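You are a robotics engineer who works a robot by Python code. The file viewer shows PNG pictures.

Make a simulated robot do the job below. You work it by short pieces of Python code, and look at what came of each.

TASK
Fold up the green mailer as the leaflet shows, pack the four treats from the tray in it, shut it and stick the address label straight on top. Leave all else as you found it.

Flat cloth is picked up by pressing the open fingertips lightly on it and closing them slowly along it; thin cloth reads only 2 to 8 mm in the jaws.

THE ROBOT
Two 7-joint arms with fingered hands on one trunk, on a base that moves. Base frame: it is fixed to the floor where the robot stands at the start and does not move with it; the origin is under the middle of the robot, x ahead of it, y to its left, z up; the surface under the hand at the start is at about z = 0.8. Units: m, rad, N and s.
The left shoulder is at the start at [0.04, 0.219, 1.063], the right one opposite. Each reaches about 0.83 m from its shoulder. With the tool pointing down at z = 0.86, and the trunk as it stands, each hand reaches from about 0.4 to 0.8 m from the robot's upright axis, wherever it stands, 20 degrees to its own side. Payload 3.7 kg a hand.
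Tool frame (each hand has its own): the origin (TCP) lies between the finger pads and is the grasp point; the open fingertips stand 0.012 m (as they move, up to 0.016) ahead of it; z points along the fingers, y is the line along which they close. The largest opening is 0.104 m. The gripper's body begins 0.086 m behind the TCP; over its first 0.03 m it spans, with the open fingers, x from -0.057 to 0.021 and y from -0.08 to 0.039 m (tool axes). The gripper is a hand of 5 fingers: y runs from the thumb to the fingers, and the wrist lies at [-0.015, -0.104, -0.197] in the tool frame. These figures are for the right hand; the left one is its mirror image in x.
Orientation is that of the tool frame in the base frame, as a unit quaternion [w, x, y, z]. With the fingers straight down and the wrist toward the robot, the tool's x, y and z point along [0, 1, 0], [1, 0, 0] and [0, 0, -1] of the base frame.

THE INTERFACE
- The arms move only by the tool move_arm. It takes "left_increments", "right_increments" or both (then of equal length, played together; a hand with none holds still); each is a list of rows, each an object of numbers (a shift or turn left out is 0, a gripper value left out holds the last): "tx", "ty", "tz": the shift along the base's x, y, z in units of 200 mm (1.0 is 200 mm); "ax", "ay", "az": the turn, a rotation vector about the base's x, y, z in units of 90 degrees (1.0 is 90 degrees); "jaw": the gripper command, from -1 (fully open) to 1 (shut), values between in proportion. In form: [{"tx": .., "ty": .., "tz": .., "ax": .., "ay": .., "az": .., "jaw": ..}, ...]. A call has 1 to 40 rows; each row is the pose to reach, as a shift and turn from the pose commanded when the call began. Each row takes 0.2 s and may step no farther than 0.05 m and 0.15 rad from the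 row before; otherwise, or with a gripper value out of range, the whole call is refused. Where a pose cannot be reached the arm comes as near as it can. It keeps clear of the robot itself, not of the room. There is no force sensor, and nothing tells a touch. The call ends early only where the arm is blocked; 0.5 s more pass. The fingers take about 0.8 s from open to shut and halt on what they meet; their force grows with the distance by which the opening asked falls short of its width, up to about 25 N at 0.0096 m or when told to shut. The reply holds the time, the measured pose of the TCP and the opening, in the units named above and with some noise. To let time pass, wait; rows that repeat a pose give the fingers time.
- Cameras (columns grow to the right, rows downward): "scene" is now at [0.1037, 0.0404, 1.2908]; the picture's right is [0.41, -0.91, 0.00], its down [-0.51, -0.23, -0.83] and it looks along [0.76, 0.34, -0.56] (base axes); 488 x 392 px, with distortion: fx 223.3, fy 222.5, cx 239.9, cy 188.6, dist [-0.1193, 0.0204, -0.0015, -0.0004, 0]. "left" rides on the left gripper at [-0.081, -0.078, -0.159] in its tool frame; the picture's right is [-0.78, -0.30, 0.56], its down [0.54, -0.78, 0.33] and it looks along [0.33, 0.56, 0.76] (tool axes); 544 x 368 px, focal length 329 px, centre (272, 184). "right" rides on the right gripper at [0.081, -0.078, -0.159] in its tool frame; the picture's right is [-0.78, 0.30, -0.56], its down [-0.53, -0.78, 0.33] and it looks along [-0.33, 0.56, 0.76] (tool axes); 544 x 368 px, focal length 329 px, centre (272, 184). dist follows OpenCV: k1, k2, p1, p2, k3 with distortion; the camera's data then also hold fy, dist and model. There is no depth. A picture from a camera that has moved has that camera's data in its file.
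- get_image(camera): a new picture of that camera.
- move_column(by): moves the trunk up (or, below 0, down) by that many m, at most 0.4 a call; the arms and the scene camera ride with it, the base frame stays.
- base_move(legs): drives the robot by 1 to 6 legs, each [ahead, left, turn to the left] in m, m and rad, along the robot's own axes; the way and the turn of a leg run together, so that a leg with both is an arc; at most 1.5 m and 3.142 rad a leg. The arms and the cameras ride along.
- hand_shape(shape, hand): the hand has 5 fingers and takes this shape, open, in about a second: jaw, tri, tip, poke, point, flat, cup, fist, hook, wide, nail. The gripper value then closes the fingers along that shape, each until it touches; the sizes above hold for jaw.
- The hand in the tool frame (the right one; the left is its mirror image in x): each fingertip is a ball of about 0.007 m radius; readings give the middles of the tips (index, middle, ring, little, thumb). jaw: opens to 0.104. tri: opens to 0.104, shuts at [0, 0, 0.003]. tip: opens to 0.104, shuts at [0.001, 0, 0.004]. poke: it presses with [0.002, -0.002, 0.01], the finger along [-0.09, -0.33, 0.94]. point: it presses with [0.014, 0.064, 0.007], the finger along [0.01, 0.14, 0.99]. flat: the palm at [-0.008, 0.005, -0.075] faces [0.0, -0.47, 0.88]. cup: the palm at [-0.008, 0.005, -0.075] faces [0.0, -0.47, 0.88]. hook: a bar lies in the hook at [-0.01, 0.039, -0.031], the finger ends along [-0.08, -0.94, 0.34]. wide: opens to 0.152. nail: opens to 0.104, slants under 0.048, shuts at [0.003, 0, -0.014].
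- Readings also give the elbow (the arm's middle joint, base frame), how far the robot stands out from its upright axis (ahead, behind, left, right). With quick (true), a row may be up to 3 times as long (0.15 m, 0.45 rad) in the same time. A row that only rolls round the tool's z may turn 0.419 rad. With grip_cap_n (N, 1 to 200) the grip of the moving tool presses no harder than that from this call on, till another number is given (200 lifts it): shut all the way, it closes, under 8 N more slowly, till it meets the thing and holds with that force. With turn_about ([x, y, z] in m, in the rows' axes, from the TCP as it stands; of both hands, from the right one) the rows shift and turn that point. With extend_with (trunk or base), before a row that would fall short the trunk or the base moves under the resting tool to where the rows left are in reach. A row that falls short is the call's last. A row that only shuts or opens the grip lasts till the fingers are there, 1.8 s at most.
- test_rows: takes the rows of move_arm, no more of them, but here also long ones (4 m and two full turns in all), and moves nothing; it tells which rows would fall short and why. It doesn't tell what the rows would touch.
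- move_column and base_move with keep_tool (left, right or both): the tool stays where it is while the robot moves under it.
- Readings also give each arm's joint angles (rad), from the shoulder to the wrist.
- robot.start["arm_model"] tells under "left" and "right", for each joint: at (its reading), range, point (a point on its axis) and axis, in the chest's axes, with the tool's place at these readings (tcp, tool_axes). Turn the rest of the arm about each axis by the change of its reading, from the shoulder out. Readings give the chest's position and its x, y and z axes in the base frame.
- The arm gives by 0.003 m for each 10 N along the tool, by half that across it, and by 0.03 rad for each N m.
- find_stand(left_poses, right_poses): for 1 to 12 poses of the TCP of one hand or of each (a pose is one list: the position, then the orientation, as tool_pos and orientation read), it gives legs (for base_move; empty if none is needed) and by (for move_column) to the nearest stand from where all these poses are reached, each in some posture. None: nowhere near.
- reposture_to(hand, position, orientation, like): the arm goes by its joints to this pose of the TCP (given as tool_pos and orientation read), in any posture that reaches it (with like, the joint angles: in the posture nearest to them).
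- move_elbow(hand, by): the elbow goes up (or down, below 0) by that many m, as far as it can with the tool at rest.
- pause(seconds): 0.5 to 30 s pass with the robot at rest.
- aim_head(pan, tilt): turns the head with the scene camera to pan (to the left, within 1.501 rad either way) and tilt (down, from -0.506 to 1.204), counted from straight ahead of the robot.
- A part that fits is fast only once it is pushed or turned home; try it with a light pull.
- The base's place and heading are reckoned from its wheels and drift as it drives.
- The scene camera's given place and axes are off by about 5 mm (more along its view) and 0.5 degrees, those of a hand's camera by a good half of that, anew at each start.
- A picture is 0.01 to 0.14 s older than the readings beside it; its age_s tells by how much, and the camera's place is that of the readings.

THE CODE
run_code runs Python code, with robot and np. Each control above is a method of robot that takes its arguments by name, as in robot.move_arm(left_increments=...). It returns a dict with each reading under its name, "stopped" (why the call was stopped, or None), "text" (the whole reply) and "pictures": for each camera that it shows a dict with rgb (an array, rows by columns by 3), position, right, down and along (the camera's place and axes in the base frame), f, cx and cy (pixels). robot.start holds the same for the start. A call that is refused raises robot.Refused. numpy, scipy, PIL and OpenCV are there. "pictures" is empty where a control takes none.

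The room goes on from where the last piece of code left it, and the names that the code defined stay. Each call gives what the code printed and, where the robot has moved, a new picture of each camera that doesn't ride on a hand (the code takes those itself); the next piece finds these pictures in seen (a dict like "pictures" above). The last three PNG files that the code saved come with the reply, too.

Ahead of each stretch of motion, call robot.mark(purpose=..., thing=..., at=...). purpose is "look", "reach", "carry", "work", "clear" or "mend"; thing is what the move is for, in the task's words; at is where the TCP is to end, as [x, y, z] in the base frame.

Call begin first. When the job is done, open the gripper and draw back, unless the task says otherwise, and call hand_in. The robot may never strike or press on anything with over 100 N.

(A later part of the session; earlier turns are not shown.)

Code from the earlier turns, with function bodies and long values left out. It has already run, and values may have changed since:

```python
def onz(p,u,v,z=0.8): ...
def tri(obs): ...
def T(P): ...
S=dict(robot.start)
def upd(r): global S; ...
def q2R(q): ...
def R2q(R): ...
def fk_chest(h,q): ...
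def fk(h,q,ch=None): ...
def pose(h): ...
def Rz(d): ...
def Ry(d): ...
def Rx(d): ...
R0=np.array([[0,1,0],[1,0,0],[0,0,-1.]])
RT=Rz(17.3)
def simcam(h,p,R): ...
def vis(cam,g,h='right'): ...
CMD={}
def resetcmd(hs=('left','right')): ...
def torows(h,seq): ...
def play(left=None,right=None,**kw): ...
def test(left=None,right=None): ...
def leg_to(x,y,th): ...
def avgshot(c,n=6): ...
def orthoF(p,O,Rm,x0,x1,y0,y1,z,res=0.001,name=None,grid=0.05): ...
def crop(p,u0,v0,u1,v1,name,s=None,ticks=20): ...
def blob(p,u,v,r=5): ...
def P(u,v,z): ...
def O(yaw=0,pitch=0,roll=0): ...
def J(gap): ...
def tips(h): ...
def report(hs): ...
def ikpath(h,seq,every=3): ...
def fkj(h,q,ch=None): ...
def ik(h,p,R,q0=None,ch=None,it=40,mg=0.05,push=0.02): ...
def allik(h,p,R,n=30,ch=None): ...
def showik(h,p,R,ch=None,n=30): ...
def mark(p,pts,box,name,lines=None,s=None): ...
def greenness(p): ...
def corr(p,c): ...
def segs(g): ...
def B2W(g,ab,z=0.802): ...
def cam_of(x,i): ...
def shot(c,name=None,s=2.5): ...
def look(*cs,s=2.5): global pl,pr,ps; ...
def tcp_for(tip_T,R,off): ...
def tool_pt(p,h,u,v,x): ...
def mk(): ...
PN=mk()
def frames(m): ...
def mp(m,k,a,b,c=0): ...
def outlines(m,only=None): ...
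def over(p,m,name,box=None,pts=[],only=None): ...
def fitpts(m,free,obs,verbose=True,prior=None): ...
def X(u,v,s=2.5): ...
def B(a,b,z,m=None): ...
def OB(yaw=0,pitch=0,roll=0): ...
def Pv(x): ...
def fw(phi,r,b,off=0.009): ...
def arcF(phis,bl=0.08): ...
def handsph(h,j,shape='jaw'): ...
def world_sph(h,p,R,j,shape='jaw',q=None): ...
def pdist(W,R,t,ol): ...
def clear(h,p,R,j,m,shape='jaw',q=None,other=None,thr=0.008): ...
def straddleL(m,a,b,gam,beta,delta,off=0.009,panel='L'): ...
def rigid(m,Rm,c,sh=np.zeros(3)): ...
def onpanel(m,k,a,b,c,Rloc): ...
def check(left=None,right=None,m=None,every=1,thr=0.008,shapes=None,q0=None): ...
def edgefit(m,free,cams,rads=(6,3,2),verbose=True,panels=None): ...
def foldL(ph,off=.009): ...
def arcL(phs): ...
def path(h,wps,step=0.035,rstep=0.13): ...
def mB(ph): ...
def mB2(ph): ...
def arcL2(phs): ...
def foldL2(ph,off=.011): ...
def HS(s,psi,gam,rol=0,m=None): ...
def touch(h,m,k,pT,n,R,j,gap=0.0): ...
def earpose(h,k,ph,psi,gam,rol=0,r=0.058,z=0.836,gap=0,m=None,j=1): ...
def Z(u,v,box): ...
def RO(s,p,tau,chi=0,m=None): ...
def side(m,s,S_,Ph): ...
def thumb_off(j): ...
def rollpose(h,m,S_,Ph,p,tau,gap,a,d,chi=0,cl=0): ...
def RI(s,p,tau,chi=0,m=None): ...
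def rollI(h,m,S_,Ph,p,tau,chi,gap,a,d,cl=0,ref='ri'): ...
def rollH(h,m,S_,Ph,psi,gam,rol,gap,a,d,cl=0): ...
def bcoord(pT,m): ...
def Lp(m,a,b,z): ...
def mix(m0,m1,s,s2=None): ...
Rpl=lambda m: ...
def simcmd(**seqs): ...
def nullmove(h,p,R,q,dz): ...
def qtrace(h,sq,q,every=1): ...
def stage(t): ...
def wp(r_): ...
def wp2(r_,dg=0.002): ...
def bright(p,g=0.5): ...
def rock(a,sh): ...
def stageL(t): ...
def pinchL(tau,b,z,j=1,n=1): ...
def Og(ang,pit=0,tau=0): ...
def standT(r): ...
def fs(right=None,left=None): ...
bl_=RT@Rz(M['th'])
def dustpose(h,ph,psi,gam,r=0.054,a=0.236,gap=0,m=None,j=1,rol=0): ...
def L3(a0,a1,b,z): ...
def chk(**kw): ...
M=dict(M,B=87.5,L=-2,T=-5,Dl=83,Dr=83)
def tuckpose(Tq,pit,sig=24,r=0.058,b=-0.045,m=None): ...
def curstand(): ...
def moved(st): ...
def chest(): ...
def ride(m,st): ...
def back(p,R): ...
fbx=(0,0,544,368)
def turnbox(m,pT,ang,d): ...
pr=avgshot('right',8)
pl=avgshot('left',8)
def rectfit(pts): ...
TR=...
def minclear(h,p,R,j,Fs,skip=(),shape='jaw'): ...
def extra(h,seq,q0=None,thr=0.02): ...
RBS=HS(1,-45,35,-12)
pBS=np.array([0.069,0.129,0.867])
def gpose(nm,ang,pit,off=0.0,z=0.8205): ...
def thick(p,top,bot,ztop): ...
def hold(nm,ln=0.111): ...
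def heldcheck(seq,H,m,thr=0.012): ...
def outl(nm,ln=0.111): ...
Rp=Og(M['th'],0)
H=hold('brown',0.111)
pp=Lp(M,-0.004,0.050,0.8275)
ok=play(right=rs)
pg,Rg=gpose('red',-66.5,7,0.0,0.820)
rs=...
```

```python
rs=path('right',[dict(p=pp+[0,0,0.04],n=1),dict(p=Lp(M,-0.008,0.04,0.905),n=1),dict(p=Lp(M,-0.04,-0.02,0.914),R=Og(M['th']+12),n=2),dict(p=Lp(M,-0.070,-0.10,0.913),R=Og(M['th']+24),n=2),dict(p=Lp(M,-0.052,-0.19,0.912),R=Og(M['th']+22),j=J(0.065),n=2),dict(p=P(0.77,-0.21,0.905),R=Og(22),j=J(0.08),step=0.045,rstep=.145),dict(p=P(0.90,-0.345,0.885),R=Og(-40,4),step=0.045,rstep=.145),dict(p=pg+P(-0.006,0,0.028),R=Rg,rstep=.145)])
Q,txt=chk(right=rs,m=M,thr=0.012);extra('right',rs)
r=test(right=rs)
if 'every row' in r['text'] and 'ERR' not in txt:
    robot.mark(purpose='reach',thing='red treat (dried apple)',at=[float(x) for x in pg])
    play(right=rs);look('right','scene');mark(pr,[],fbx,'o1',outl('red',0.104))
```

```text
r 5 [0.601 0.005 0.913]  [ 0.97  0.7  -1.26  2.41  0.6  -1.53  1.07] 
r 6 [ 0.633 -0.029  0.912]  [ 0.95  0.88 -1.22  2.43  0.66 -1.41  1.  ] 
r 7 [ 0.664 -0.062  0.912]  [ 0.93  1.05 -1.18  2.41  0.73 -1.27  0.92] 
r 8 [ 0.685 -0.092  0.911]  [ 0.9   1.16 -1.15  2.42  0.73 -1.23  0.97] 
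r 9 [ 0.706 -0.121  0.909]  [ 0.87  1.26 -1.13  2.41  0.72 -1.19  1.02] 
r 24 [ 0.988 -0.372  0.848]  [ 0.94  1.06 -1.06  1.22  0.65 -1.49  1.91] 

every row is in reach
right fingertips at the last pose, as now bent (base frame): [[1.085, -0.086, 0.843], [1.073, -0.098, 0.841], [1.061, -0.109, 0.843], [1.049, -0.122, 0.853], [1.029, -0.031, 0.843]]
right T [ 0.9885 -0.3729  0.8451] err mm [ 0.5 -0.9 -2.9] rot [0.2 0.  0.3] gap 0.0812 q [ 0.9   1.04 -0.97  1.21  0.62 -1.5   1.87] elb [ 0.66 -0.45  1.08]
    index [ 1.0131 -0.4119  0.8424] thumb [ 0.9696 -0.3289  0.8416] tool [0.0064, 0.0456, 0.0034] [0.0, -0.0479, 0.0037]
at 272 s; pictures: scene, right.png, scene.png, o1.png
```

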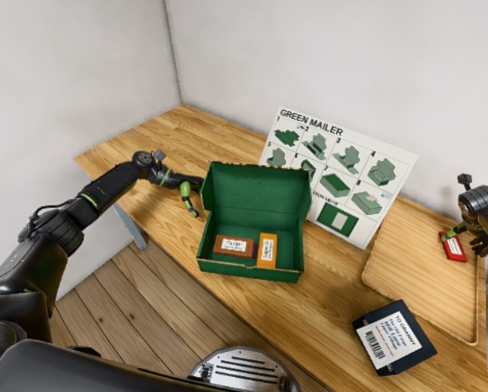

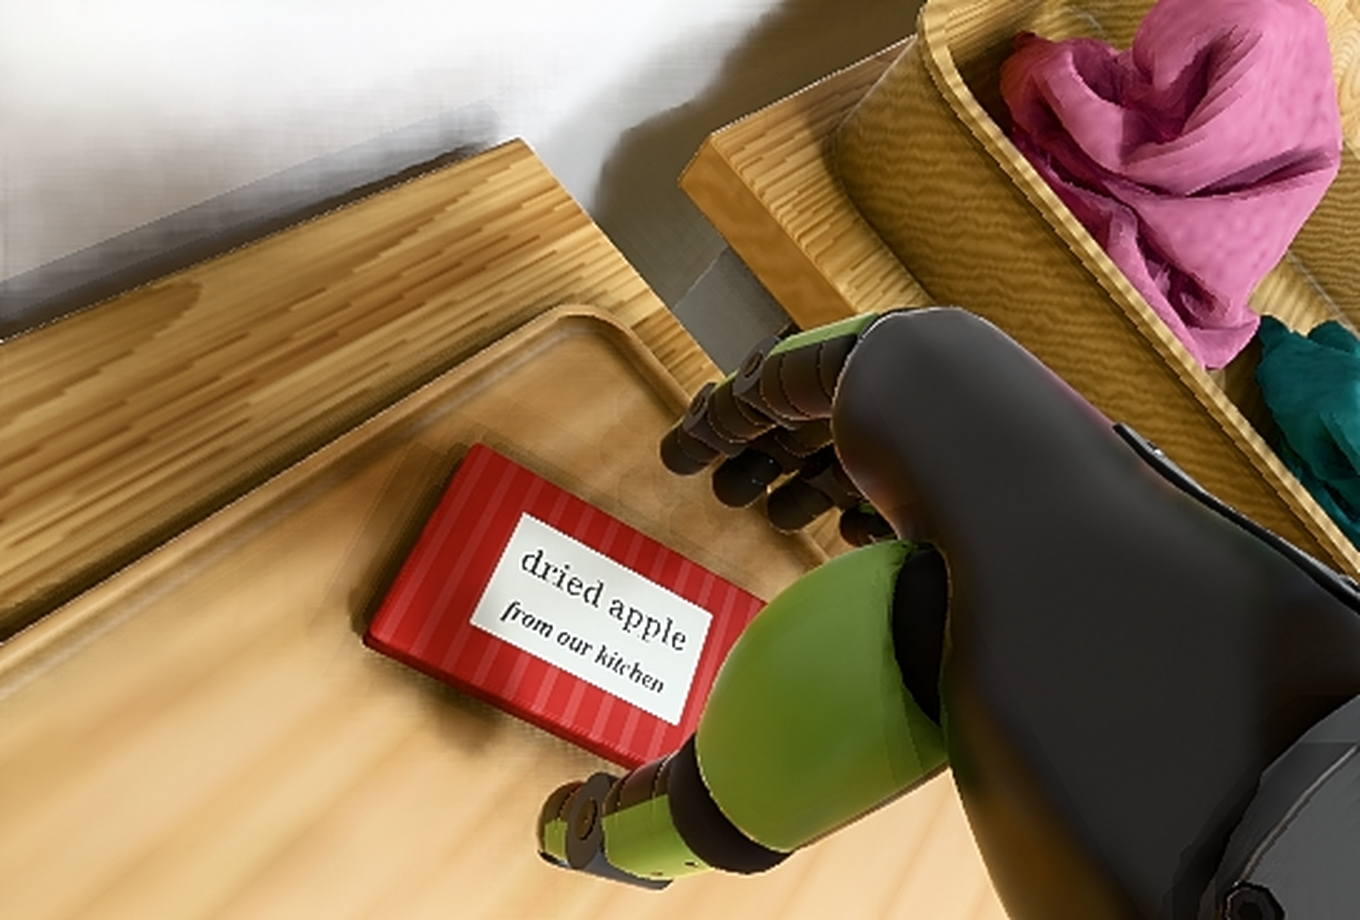

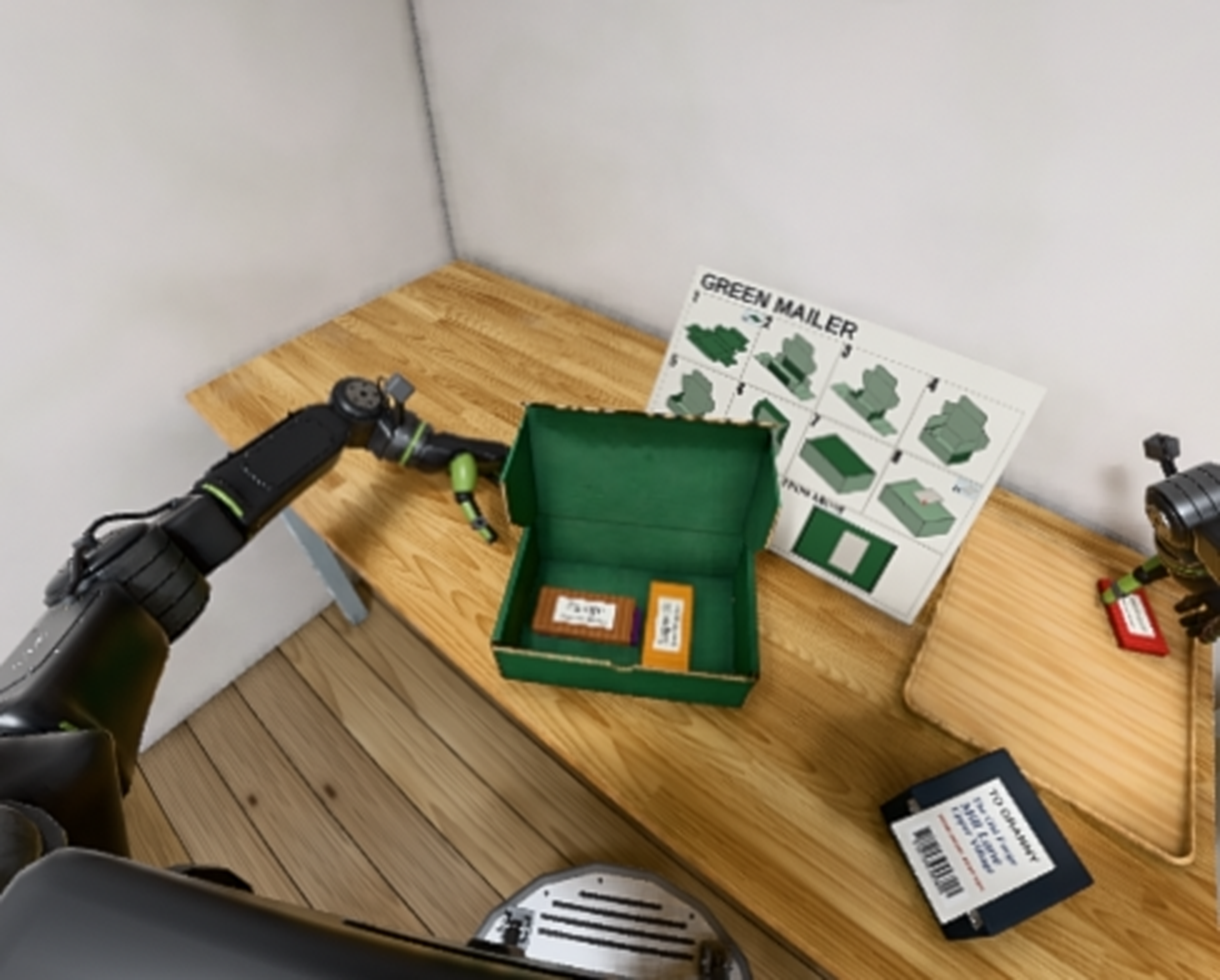

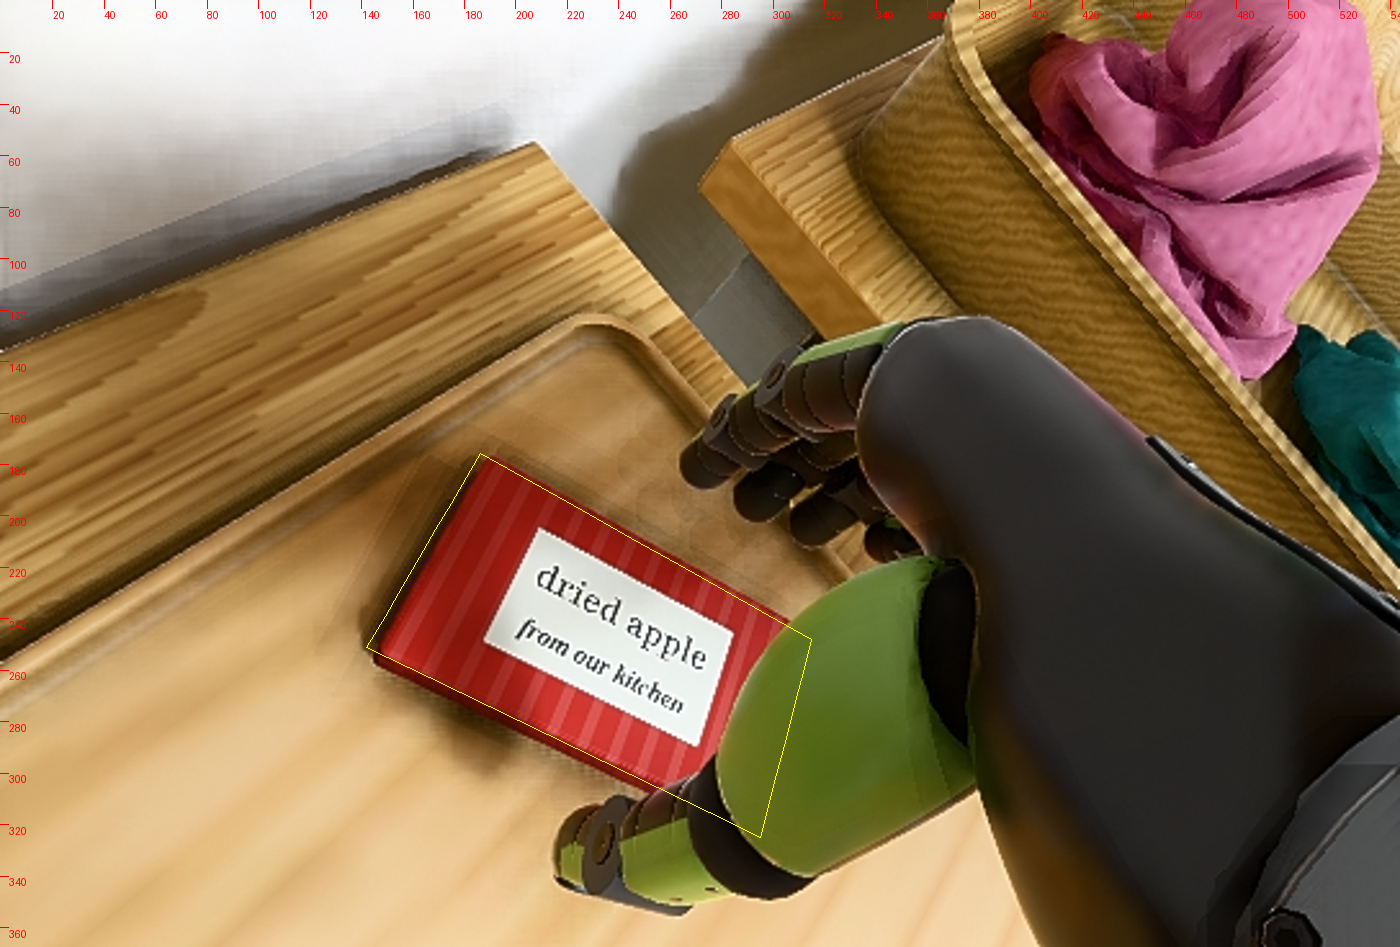

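```python
print(rectfit([T(onz(pr,*X(*a),0.819)) for a in [(523,512),(713,616),(679,725),(470,622)]]),[np.round(T(onz(pr,*X(*a),0.815)),3) for a in[(700,400),(640,345),(820,550)]])
TR['red']=(0.9935,-0.3722,23.8,0.055,0.013)
pg,Rg=gpose('red',-66.2,4,0.002,0.8205);pg=pg-P(0.0005,-0.001,0)
rs=path('right',[dict(p=pg+P(0,0,0.01),R=Rg,j=J(0.072),n=1),dict(p=pg,j=J(0.067),n=1)]);rs+=[(pg,Rg,J(0.03))]
play(right=rs);print(tips('right'))
look('right')
H=hold('red',0.102);pp=Lp(M,-0.004,0.044,0.8405);Rp=Og(M['th'],4)
rs=path('right',[dict(p=pg+P(0,0,0.015),n=1),dict(p=P(0.955,-0.36,0.87),R=Og(-58,4),n=2),dict(p=P(0.88,-0.32,0.895),R=Og(-30,4),step=0.045,rstep=.145),dict(p=P(0.765,-0.21,0.91),R=Og(25,4),step=0.045,rstep=.145),dict(p=Lp(M,-0.052,-0.19,0.918),R=Og(M['th']+24,4),step=0.045),dict(p=Lp(M,-0.066,-0.10,0.918),R=Og(M['th']+28,4),n=3),dict(p=Lp(M,-0.04,-0.02,0.918),R=Og(M['th']+15,4),n=2),dict(p=Lp(M,-0.005,0.042,0.90),R=Rp,n=2),dict(p=pp+[0,0,0.012],n=1),dict(p=pp,n=1)])
print(len(rs));Q,txt=chk(right=rs,m=M,thr=0.014);extra('right',rs);heldcheck(rs,H,M,0.015)
```

```text
(array([ 0.995 , -0.3736]), np.float64(0.0598), np.float64(0.0318), np.float64(-156.3), np.float64(114.2)) [array([ 1.024, -0.451,  0.815]), array([ 1.049, -0.446,  0.815]), array([ 0.963, -0.449,  0.815])]
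right T [ 0.995  -0.3701  0.8177] err mm [ 0.2  0.2 -2.8] rot [ 0.2 -0.   0.3] gap 0.0524 q [ 0.91  0.96 -0.99  1.06  0.6  -1.46  1.82] elb [ 0.67 -0.42  1.07]
    index [ 1.015  -0.4002  0.8136] thumb [ 0.9829 -0.3407  0.8151] tool [0.0057, 0.0356, 0.0044] [0.0007, -0.0318, 0.0027]
[[ 1.015  -0.4002  0.8136]
 [ 0.9996 -0.4064  0.8125]
 [ 0.9836 -0.4128  0.8153]
 [ 0.9682 -0.4175  0.8264]
 [ 0.9829 -0.3407  0.8151]]
28
r 16 [ 0.704 -0.121  0.915]  [ 0.79  1.29 -1.02  2.4   0.82 -1.11  0.95] 
r 17 [ 0.684 -0.092  0.916]  [ 0.82  1.18 -1.03  2.4   0.82 -1.16  0.89] 
r 19 [ 0.644 -0.039  0.918]  [ 0.88  0.96 -1.09  2.4   0.78 -1.3   0.88] 
r 20 [ 0.624 -0.016  0.918]  [ 0.89  0.85 -1.12  2.4   0.74 -1.37  0.92] 
r 27 [0.581 0.162 0.84 ]  [ 0.92  0.12 -1.41  1.8   0.3  -1.65  1.47]
at 274 s; pictures: scene, right.png
```

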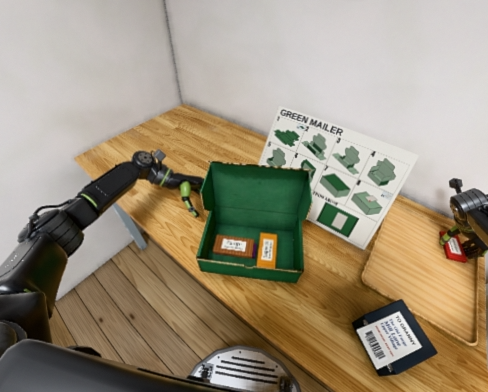

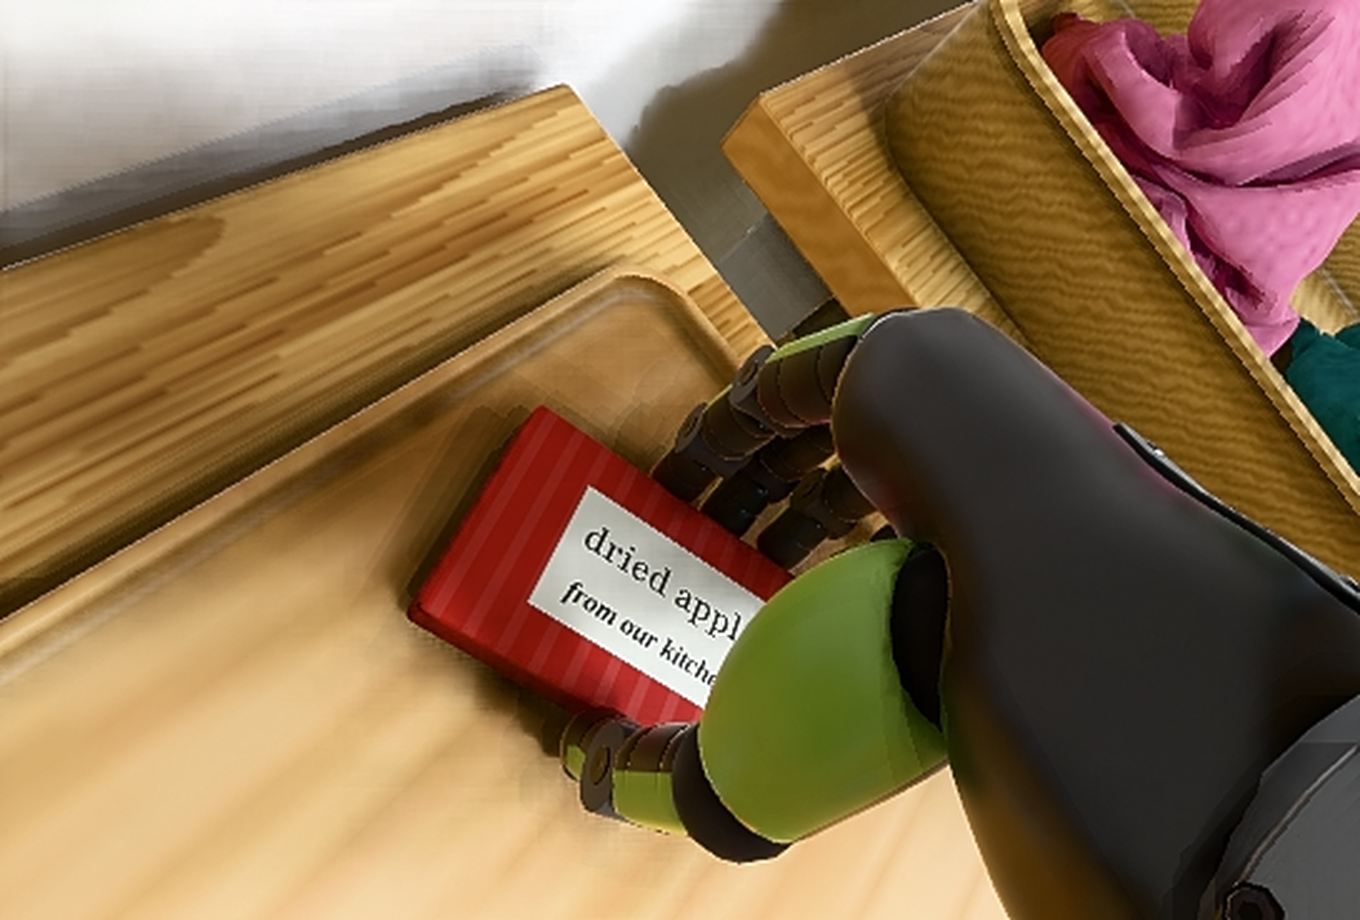

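```python
pp=Lp(M,-0.004,0.044,0.842)
rs[-1]=(pp,Rp,rs[-1][2])
robot.mark(purpose='carry',thing='red treat (dried apple)',at=[float(x) for x in pp])
ok=play(right=rs)
if ok and S['right_finger_gap']>0.047:
    play(right=[(pp,Rp,J(0.067))])
look('right','left')
```

```text
right T [0.5812 0.1639 0.8417] err mm [-0.2  2.1 -0.3] rot [-0.   0.2  0.3] gap 0.0516 q [ 0.88  0.13 -1.36  1.8   0.28 -1.65  1.42] elb [ 0.63 -0.18  0.98]
    index [0.6071 0.1879 0.838 ] thumb [0.5543 0.147  0.8387] tool [0.0064, 0.0347, 0.0041] [-0.0002, -0.0318, 0.0031]
right T [0.5835 0.162  0.8411] err mm [ 2.1  0.2 -0.9] rot [-0.1  0.4  0.3] gap 0.0673 q [ 0.88  0.13 -1.36  1.81  0.28 -1.65  1.42] elb [ 0.63 -0.18  0.99]
    index [0.6139 0.1895 0.8371] thumb [0.5483 0.1397 0.8379] tool [0.0068, 0.0404, 0.0042] [-0.0005, -0.0417, 0.0035]
at 282 s; pictures: scene, right.png, left.png
```

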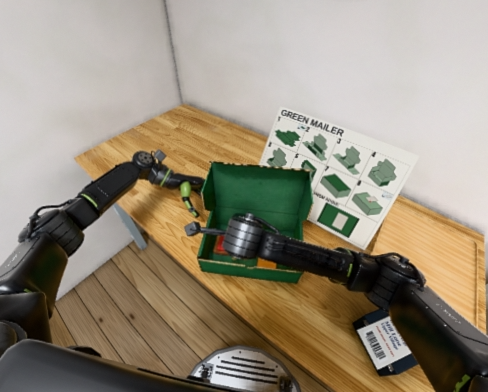

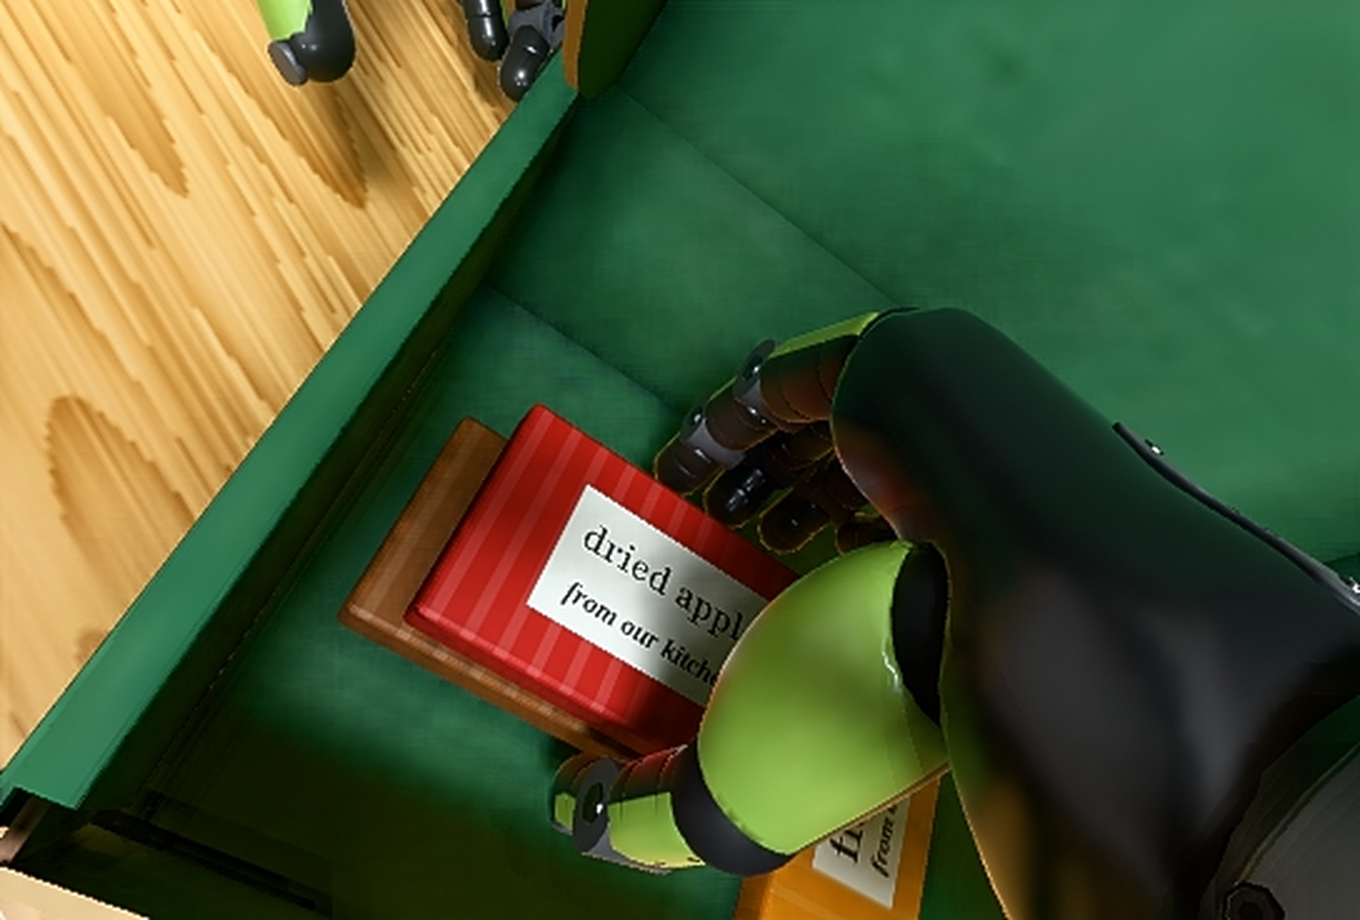

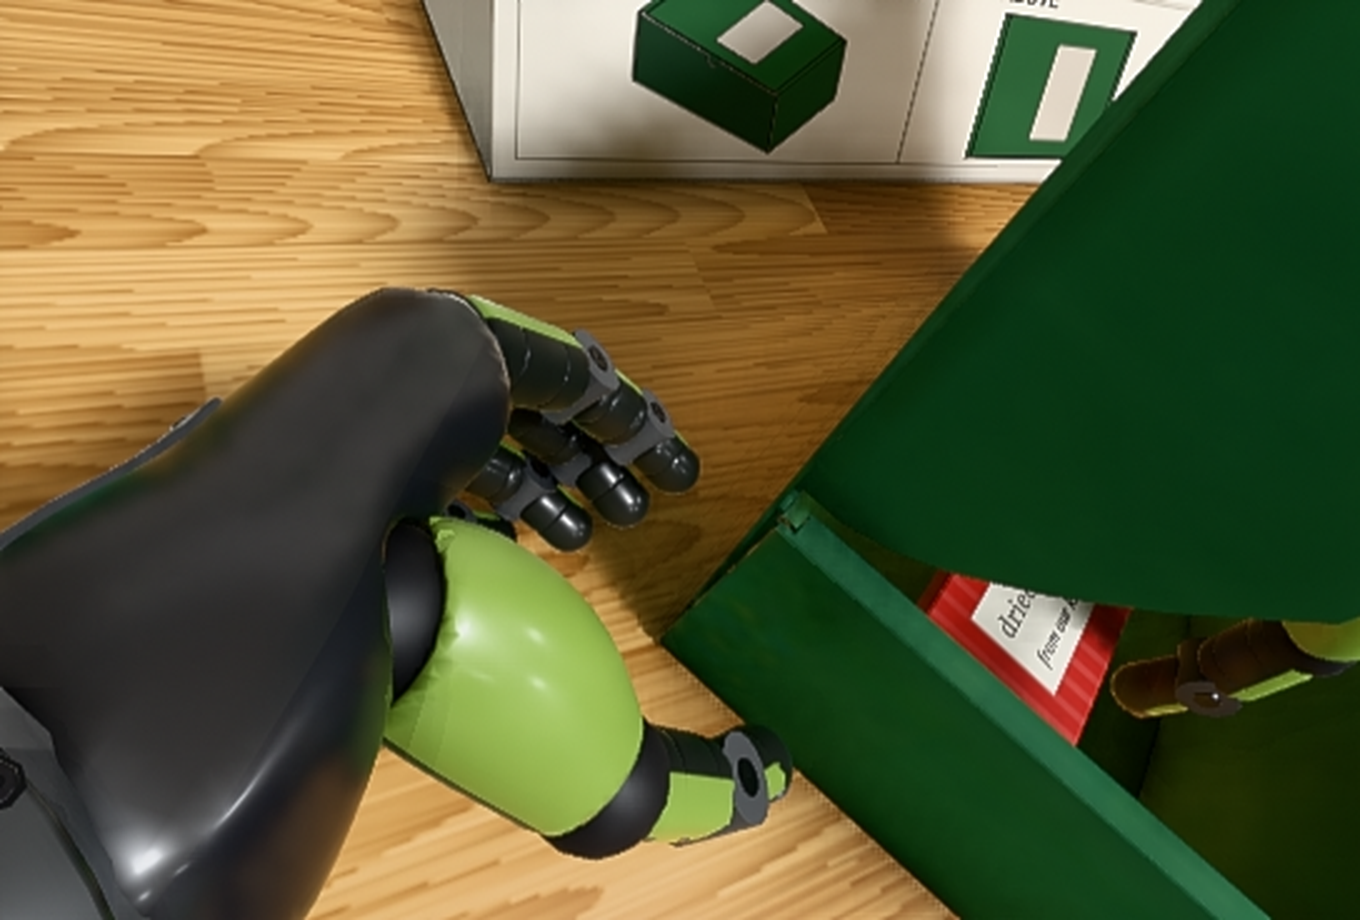

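```python
PIT=10;G0_=0.075;BT=0.062
RC=O(M['th'],PIT)
print(np.round(Rz(M['th']).T@RT.T@RC,2))
def thumbpose(L,Tq,r,m=None,g=G0_,R=None,off=0.0,b=BT):
    m=dict(m or M,L=L,T=Tq);R=RC if R is None else R
    c=mp(m,'T',0.323+r,b,-(0.0013+0.0078+off));return RT@c-R@np.array([0,-g/2-0.008,0.003]),R,J(g),m
def fingerpose(L,s,g,m=None,R=None,off=0.0,b=BT):
    m=dict(m or M,L=L);R=RC if R is None else R
    c=mp(m,'L',0.1655+s,b+0.006,-(0.0013+0.007+off));return RT@c-R@np.array([0.006,g/2+0.007,0.004]),R,J(g),m
LT=[(-2,57),(7,61),(16,65),(25,69),(34,74),(42,80),(49,87),(55,95),(59,100),(62,101),(66,100),(70,99)]
CP=[]
for L,Tq in LT:
    r=0.058-0.008*np.radians(L+2+Tq-57);x=thumbpose(L,Tq,r);CP.append(x);m=x[3]
    tip=bcoord(mp(m,'T',0.399,0,-0.0013),M);ix=T(x[0]+x[1]@[0.006,G0_/2+.007,0.004]);Fl=frames(m)['L'];il=Fl[0].T@(ix-Fl[1])
    print(L,Tq,'r %.3f'%r,'tcp',np.round(bcoord(T(x[0]),M),3),'tip',np.round(tip[[0,2]],4),'finger s %.3f gap %.4f'%(il[0]-0.1655,-il[2]-0.0083))
print('wall top',bcoord(mp(M,'F',-0.1643,0.05,0.0013),M))
pLb=Lp(M,*pBS);n_,W_,r_=world_sph('left',pLb,RBS,J(0.06));F=frames(M);d=pdist(W_,*F['B'],PN['B'][3])-r_-0.0013
print({k:(np.round(bcoord(W_[n_.index(k)],M),3),round(d[n_.index(k)]*1000,1)) for k in('ix','mi','ri','li','th')})
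over(pl,M,'o1');over(pr,M,'o2')
```

```text
[[ 0.    0.98  0.17]
 [ 1.    0.    0.  ]
 [ 0.    0.17 -0.98]]
-2 57 r 0.058 tcp [0.101 0.062 1.097] tip [0.0375 1.0907] finger s 0.218 gap 0.0354
7 61 r 0.056 tcp [0.069 0.062 1.086] tip [0.0037 1.0761] finger s 0.200 gap 0.0367
16 65 r 0.054 tcp [0.041 0.062 1.07 ] tip [-0.0263  1.056 ] finger s 0.182 gap 0.0360
25 69 r 0.053 tcp [0.016 0.062 1.051] tip [-0.0516  1.0312] finger s 0.164 gap 0.0335
34 74 r 0.051 tcp [-0.005  0.062  1.027] tip [-0.0712  1.0017] finger s 0.146 gap 0.0289
42 80 r 0.049 tcp [-0.018  0.062  1.003] tip [-0.0823  0.9717] finger s 0.130 gap 0.0232
49 87 r 0.047 tcp [-0.025  0.062  0.98 ] tip [-0.0856  0.9435] finger s 0.115 gap 0.0173
55 95 r 0.045 tcp [-0.028  0.062  0.96 ] tip [-0.0822  0.9189] finger s 0.101 gap 0.0120
59 100 r 0.043 tcp [-0.028  0.062  0.948] tip [-0.0781  0.9042] finger s 0.093 gap 0.0085
62 101 r 0.043 tcp [-0.03   0.062  0.94 ] tip [-0.0776  0.8952] finger s 0.089 gap 0.0055
66 100 r 0.043 tcp [-0.033  0.062  0.929] tip [-0.0791  0.8842] finger s 0.086 gap 0.0010
70 99 r 0.042 tcp [-0.035  0.062  0.919] tip [-0.0798  0.8731] finger s 0.083 gap -0.0038
wall top [-0.0858  0.05    0.8852]
{'ix': (array([0.094, 0.101, 0.863]), np.float64(1.8)), 'mi': (array([0.098, 0.11 , 0.85 ]), np.float64(6.7)), 'ri': (array([0.105, 0.122, 0.838]), np.float64(13.8)), 'li': (array([0.117, 0.138, 0.834]), np.float64(28.0)), 'th': (array([0.038, 0.15 , 0.872]), np.float64(43.2))}
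at 282 s; pictures: o1.png, o2.png
```

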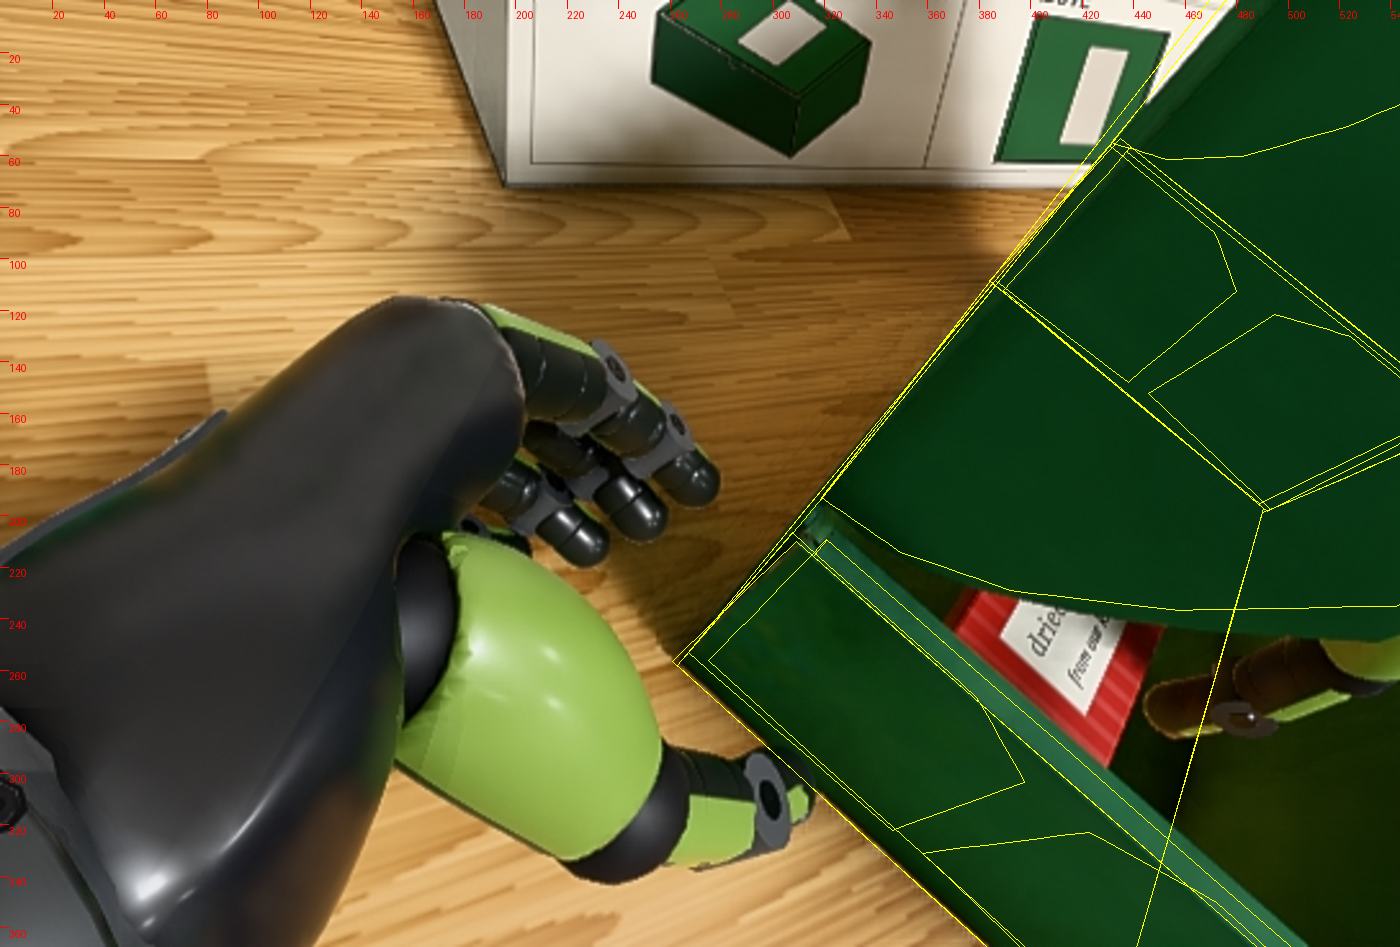

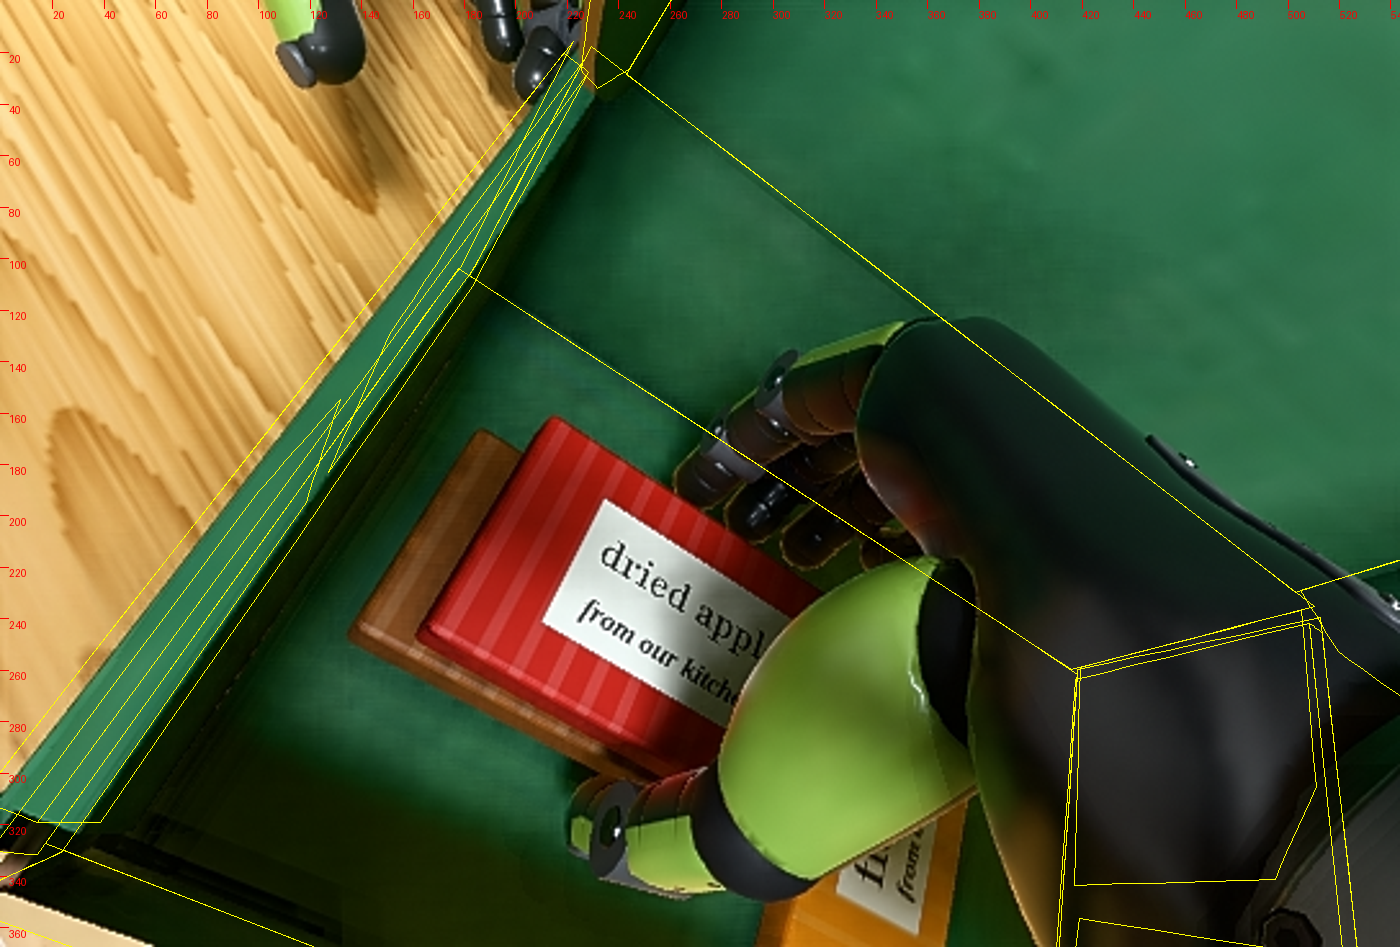

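```python
PIT=11;G0_=0.082;RC=O(M['th'],PIT);CP=[]
for L,Tq in LT:
    r=0.058-0.008*np.radians(L+2+Tq-57);x=thumbpose(L,Tq,r,g=G0_);CP.append(x);m=x[3]
    ix=T(x[0]+x[1]@[0.006,G0_/2+.007,0.004]);Fl=frames(m)['L'];il=Fl[0].T@(ix-Fl[1])
    if L>58:print(L,Tq,'finger s %.3f gap %.4f'%(il[0]-0.1655,-il[2]-0.0083))
pre=thumbpose(-2,57,0.058,g=G0_,off=0.012)
pLb=Lp(M,0.068,0.128,0.870)
ls=path('left',[dict(p=pLb+bl_@[0.004,0,0] if False else Lp(M,0.073,0.129,0.870),n=2),dict(p=pLb,n=1)])
pp=CMD['right']['p']
rs=path('right',[dict(p=pp+[0,0,0.035],n=1),dict(p=Lp(M,-0.015,0.046,0.92),n=1),dict(p=Lp(M,-0.052,0.05,0.99),R=O(M['th'],4),j=J(0.075),n=2),dict(p=Lp(M,-0.052,0.058,1.085),R=RC,j=J(G0_),n=2),dict(p=Lp(M,-0.02,0.062,1.12),n=1),dict(p=Lp(M,0.075,0.062,1.125),n=2),dict(p=pre[0],n=1)])
Q,txt=chk(left=ls,right=rs,m=M,thr=0.012)
print('closing')
seq=[x[:3] for x in CP]
C0={h:dict(CMD[h]) for h in CMD};simcmd(left=ls)
Q2=check(right=seq,m=lambda i:CP[i][3],thr=0.008,q0=Q)
qtrace('right',seq,Q['right'])
CMD.update(C0)
test(left=ls,right=rs+seq);
```

```text
59 100 finger s 0.089 gap 0.0146
62 101 finger s 0.085 gap 0.0114
66 100 finger s 0.082 gap 0.0065
70 99 finger s 0.078 gap 0.0014
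l 0 [0.604 0.283 0.868]   B:ix 12
l 1 [0.602 0.275 0.87 ]   B:ix 6,ix_ 9,mi 11
l 2 [0.598 0.271 0.87 ]  [ 0.88  0.74 -0.98  1.15  2.07 -1.23 -0.18] B:ix 1,ix_ 4,mi 6,mi_ 10 | Sl:th 11
r 2 [0.554 0.15  0.955]  [ 1.16  0.05 -1.36  1.99  0.53 -1.95  1.57] 
r 3 [0.537 0.142 0.99 ]  [ 1.45  0.02 -1.5   2.03  0.8  -1.93  1.81] 
r 4 [0.535 0.145 1.037]  [ 1.6  -0.01 -1.47  2.04  0.9  -1.94  1.85] 
r 5 [0.533 0.148 1.085]  [ 1.76 -0.02 -1.43  2.03  1.   -1.94  1.87] 
r 9 [0.67  0.238 1.108]  [ 1.81  0.02 -1.53  1.5   0.97 -1.53  1.45] T:th 12

closing
r 0 [0.664 0.234 1.098]   T:th -0,th_ 4
r 1 [0.637 0.217 1.087]   T:th -0,th_ 5
r 2 [0.613 0.202 1.072]   T:th -0,th_ 6
r 3 [0.592 0.189 1.052]   T:th -0,th_ 7
r 4 [0.574 0.179 1.028]   T:th -0,th_ 8
r 5 [0.563 0.171 1.004]   T:th -0,th_ 7
r 6 [0.556 0.168 0.982]   T:th -0,th_ 7
r 7 [0.555 0.166 0.962]   T:th -0,th_ 6
r 8 [0.554 0.166 0.949]   T:th -0,th_ 5
r 9 [0.553 0.165 0.941]   T:th -0,th_ 4
r 10 [0.55  0.164 0.931]   L:ix 7,mi 7 | T:th -0,th_ 4
r 11 [0.548 0.162 0.92 ]  [ 1.62 -0.07 -1.91  1.96  0.74 -1.65  2.11] L:mi 1,ix 1,ri 5,ix_ 5 | T:th -0,th_ 4
0 [0.664 0.234 1.098] e0.000 [ 1.8   0.03 -1.54  1.54  0.96 -1.54  1.49] dq 0.04 [ 0.67 -0.12  1.26]
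1 [0.637 0.217 1.087] e0.000 [ 1.8   0.04 -1.56  1.66  0.96 -1.59  1.59] dq 0.12 [ 0.67 -0.12  1.26]
2 [0.613 0.202 1.072] e0.000 [ 1.79  0.04 -1.58  1.77  0.96 -1.64  1.69] dq 0.11 [ 0.67 -0.12  1.25]
3 [0.592 0.189 1.052] e0.000 [ 1.78  0.03 -1.61  1.86  0.94 -1.67  1.78] dq 0.10 [ 0.67 -0.12  1.25]
4 [0.574 0.179 1.028] e0.000 [ 1.76  0.01 -1.65  1.92  0.92 -1.69  1.87] dq 0.09 [ 0.67 -0.11  1.24]
5 [0.563 0.171 1.004] e0.000 [ 1.73 -0.01 -1.71  1.96  0.89 -1.7   1.95] dq 0.07 [ 0.67 -0.11  1.23]
6 [0.556 0.168 0.982] e0.000 [ 1.7  -0.03 -1.76  1.97  0.85 -1.69  2.  ] dq 0.05 [ 0.66 -0.1   1.22]
7 [0.555 0.166 0.962] e0.000 [ 1.68 -0.04 -1.81  1.97  0.81 -1.68  2.04] dq 0.05 [ 0.66 -0.1   1.21]
8 [0.554 0.166 0.949] e0.000 [ 1.66 -0.05 -1.84  1.96  0.79 -1.67  2.05] dq 0.03 [ 0.66 -0.1   1.21]
9 [0.553 0.165 0.941] e0.000 [ 1.65 -0.06 -1.86  1.96  0.78 -1.66  2.07] dq 0.02 [ 0.66 -0.1   1.2 ]
10 [0.55  0.164 0.931] e0.000 [ 1.64 -0.07 -1.88  1.96  0.76 -1.66  2.09] dq 0.02 [ 0.66 -0.09  1.2 ]
11 [0.548 0.162 0.92 ] e0.000 [ 1.62 -0.07 -1.91  1.96  0.74 -1.65  2.11] dq 0.02 [ 0.66 -0.09  1.19]
every row is in reach
left fingertips at the last pose, as now bent (base frame): [[0.526, 0.44, 0.866], [0.522, 0.449, 0.852], [0.519, 0.461, 0.842], [0.516, 0.48, 0.835], [0.452, 0.43, 0.875]]
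right fingertips at the last pose, as now bent (base frame): [[0.498, 0.352, 0.922], [0.511, 0.342, 0.922], [0.523, 0.331, 0.925], [0.535, 0.32, 0.938], [0.449, 0.287, 0.908]]
at 282 s; pictures: scene
```

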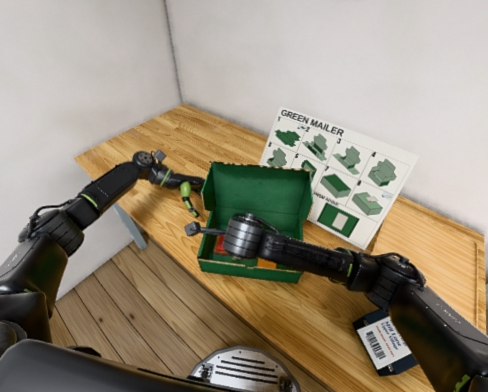

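```python
def RCy(pit,yaw):return RT@Rz(M['th'])@Ry(-pit)@Rz(yaw)@R0
PIT=11;G0_=0.084;BT=0.056;RC=RCy(PIT,16);CP=[]
for L,Tq in LT:
    r=0.058-0.008*np.radians(L+2+Tq-57);x=thumbpose(L,Tq,r,g=G0_,b=BT);CP.append(x);m=x[3]
    ix=T(x[0]+x[1]@[0.006,G0_/2+.007,0.004]);Fl=frames(m)['L'];il=Fl[0].T@(ix-Fl[1])
    if L>58:print(L,Tq,'finger s %.3f b %.3f gap %.4f'%(il[0]-0.1655,il[1],-il[2]-0.0083))
pre=thumbpose(-2,57,0.058,g=G0_,off=0.012,b=BT);print(bcoord(T(pre[0]),M))
rs=path('right',[dict(p=pp+[0,0,0.035],n=1),dict(p=Lp(M,-0.017,0.046,0.92),R=RCy(2,6),n=1),dict(p=Lp(M,-0.056,0.05,0.99),R=RCy(5,20),j=J(0.075),n=2),dict(p=Lp(M,-0.056,0.058,1.085),R=RCy(9,22),j=J(G0_),n=2),dict(p=Lp(M,-0.02,0.064,1.12),n=1),dict(p=Lp(M,0.075,0.068,1.125),R=RC,n=2),dict(p=pre[0],n=1)])
Q,txt=chk(left=ls,right=rs,m=M,thr=0.012)
seq=[x[:3] for x in CP]
C0={h:dict(CMD[h]) for h in CMD};simcmd(left=ls)
Q2=check(right=seq,m=lambda i:CP[i][3],thr=0.004,q0=Q)
CMD.update(C0)
qtrace('right',rs+seq,np.array(S['right_joint angles']),2)
test(left=ls,right=rs+seq);
```

```text
59 100 finger s 0.092 b 0.089 gap 0.0121
62 101 finger s 0.088 b 0.089 gap 0.0090
66 100 finger s 0.084 b 0.089 gap 0.0044
70 99 finger s 0.081 b 0.089 gap -0.0005
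[0.1105 0.0698 1.1076]
l 0 [0.604 0.283 0.868]   B:ix 12
l 1 [0.602 0.275 0.87 ]   B:ix 6,ix_ 9,mi 11
l 2 [0.598 0.271 0.87 ]  [ 0.88  0.74 -0.98  1.15  2.07 -1.23 -0.18] B:ix 1,ix_ 4,mi 6,mi_ 10 | Sl:th 11
r 3 [0.534 0.139 0.99 ]  [ 1.17  0.08 -1.28  2.13  0.56 -1.9   1.25] 
r 4 [0.532 0.143 1.037]  [ 1.29  0.04 -1.22  2.13  0.66 -1.95  1.26] 
r 5 [0.53  0.146 1.085]  [ 1.45  0.03 -1.18  2.1   0.8  -1.95  1.3 ] 
r 10 [0.665 0.244 1.108]  [ 1.59  0.05 -1.27  1.53  0.81 -1.54  1.06] T:th 12

r 0 [0.659 0.24  1.098]   T:th -0,th_ 4
r 1 [0.632 0.224 1.087]   T:th -0
r 2 [0.608 0.208 1.071]   T:th -0
r 3 [0.587 0.195 1.052]   T:th -0
r 4 [0.569 0.185 1.028]   T:th -0
r 5 [0.558 0.178 1.004]   T:th -0
r 6 [0.552 0.174 0.981]   T:th -0
r 7 [0.55  0.172 0.962]   T:th -0
r 8 [0.549 0.172 0.949]   T:th -0
r 9 [0.548 0.171 0.941]   T:th -0
r 10 [0.545 0.17  0.931]   T:th -0,th_ 4
r 11 [0.543 0.168 0.92 ]  [ 1.37  0.06 -1.72  2.01  0.5  -1.64  1.64] L:ix -1,mi 2,ix_ 3 | T:th -0,th_ 3
0 [0.581 0.162 0.877] e0.000 [ 0.93  0.11 -1.33  1.86  0.32 -1.74  1.41] dq 0.09 [ 0.64 -0.17  1.  ]
2 [0.552 0.148 0.955] e0.000 [ 1.09  0.08 -1.31  2.04  0.47 -1.88  1.3 ] dq 0.11 [ 0.66 -0.15  1.04]
4 [0.532 0.143 1.037] e0.000 [ 1.29  0.04 -1.22  2.13  0.66 -1.95  1.26] dq 0.12 [ 0.67 -0.13  1.1 ]
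6 [0.544 0.158 1.102] e0.000 [ 1.52  0.04 -1.18  2.03  0.86 -1.89  1.27] dq 0.07 [ 0.68 -0.12  1.17]
8 [0.597 0.197 1.122] e0.000 [ 1.6   0.07 -1.21  1.81  0.87 -1.74  1.17] dq 0.14 [ 0.68 -0.13  1.2 ]
10 [0.665 0.244 1.108] e0.000 [ 1.59  0.05 -1.27  1.53  0.81 -1.54  1.06] dq 0.12 [ 0.68 -0.12  1.2 ]
12 [0.632 0.224 1.087] e0.000 [ 1.57  0.07 -1.31  1.7   0.79 -1.61  1.18] dq 0.13 [ 0.68 -0.13  1.19]
14 [0.587 0.195 1.052] e0.000 [ 1.53  0.08 -1.39  1.9   0.75 -1.69  1.36] dq 0.09 [ 0.68 -0.13  1.17]
16 [0.558 0.178 1.004] e0.000 [ 1.47  0.07 -1.5   2.    0.67 -1.71  1.5 ] dq 0.06 [ 0.68 -0.13  1.15]
18 [0.55  0.172 0.962] e0.000 [ 1.42  0.07 -1.61  2.02  0.58 -1.68  1.57] dq 0.05 [ 0.68 -0.13  1.13]
20 [0.548 0.171 0.941] e0.000 [ 1.4   0.07 -1.67  2.01  0.54 -1.65  1.6 ] dq 0.02 [ 0.68 -0.13  1.13]
22 [0.543 0.168 0.92 ] e0.000 [ 1.37  0.06 -1.72  2.01  0.5  -1.64  1.64] dq 0.03 [ 0.68 -0.13  1.12]
every row is in reach
left fingertips at the last pose, as now bent (base frame): [[0.526, 0.44, 0.866], [0.522, 0.449, 0.852], [0.519, 0.461, 0.842], [0.516, 0.48, 0.835], [0.452, 0.43, 0.875]]
right fingertips at the last pose, as now bent (base frame): [[0.481, 0.361, 0.921], [0.497, 0.355, 0.922], [0.511, 0.348, 0.926], [0.524, 0.341, 0.94], [0.453, 0.285, 0.908]]
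at 282 s; pictures: scene
```

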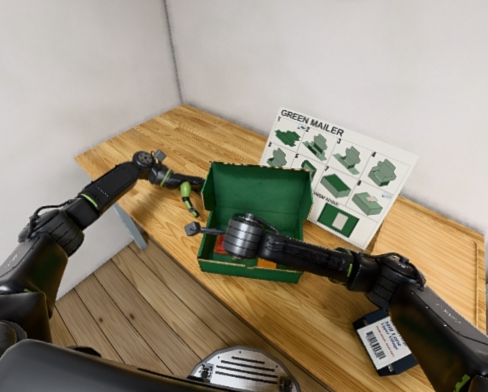

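```python
robot.mark(purpose='reach',thing='lid of the mailer (thumb onto its tuck flap)',at=[float(x) for x in pre[0]])
play(left=ls,right=rs,grip_cap_n=200)
look('left','right');over(pr,M,'o1')
```

```text
left T [0.5973 0.2744 0.8691] err mm [-1.   3.3 -0.9] rot [0.  0.  0.2] gap 0.0585 q [ 0.9   0.75 -1.    1.16  2.09 -1.22 -0.18] elb [0.25 0.36 1.04]
    index [0.6341 0.2637 0.8657] thumb [0.5594 0.2763 0.8738] tool [-0.0064, 0.0377, 0.0036] [0.0002, -0.0381, 0.0029]
right T [0.667  0.2449 1.1064] err mm [ 1.9  0.9 -1.2] rot [-0.4  0.3  0.3] gap 0.0847 q [ 1.7   0.08 -1.38  1.52  0.92 -1.45  1.11] elb [ 0.68 -0.13  1.22]
    index [0.6954 0.2858 1.1107] thumb [0.6353 0.2086 1.0944] tool [0.0062, 0.0494, 0.0041] [-0.0002, -0.0496, 0.0034]
at 286 s; pictures: scene, left.png, right.png, o1.png
```

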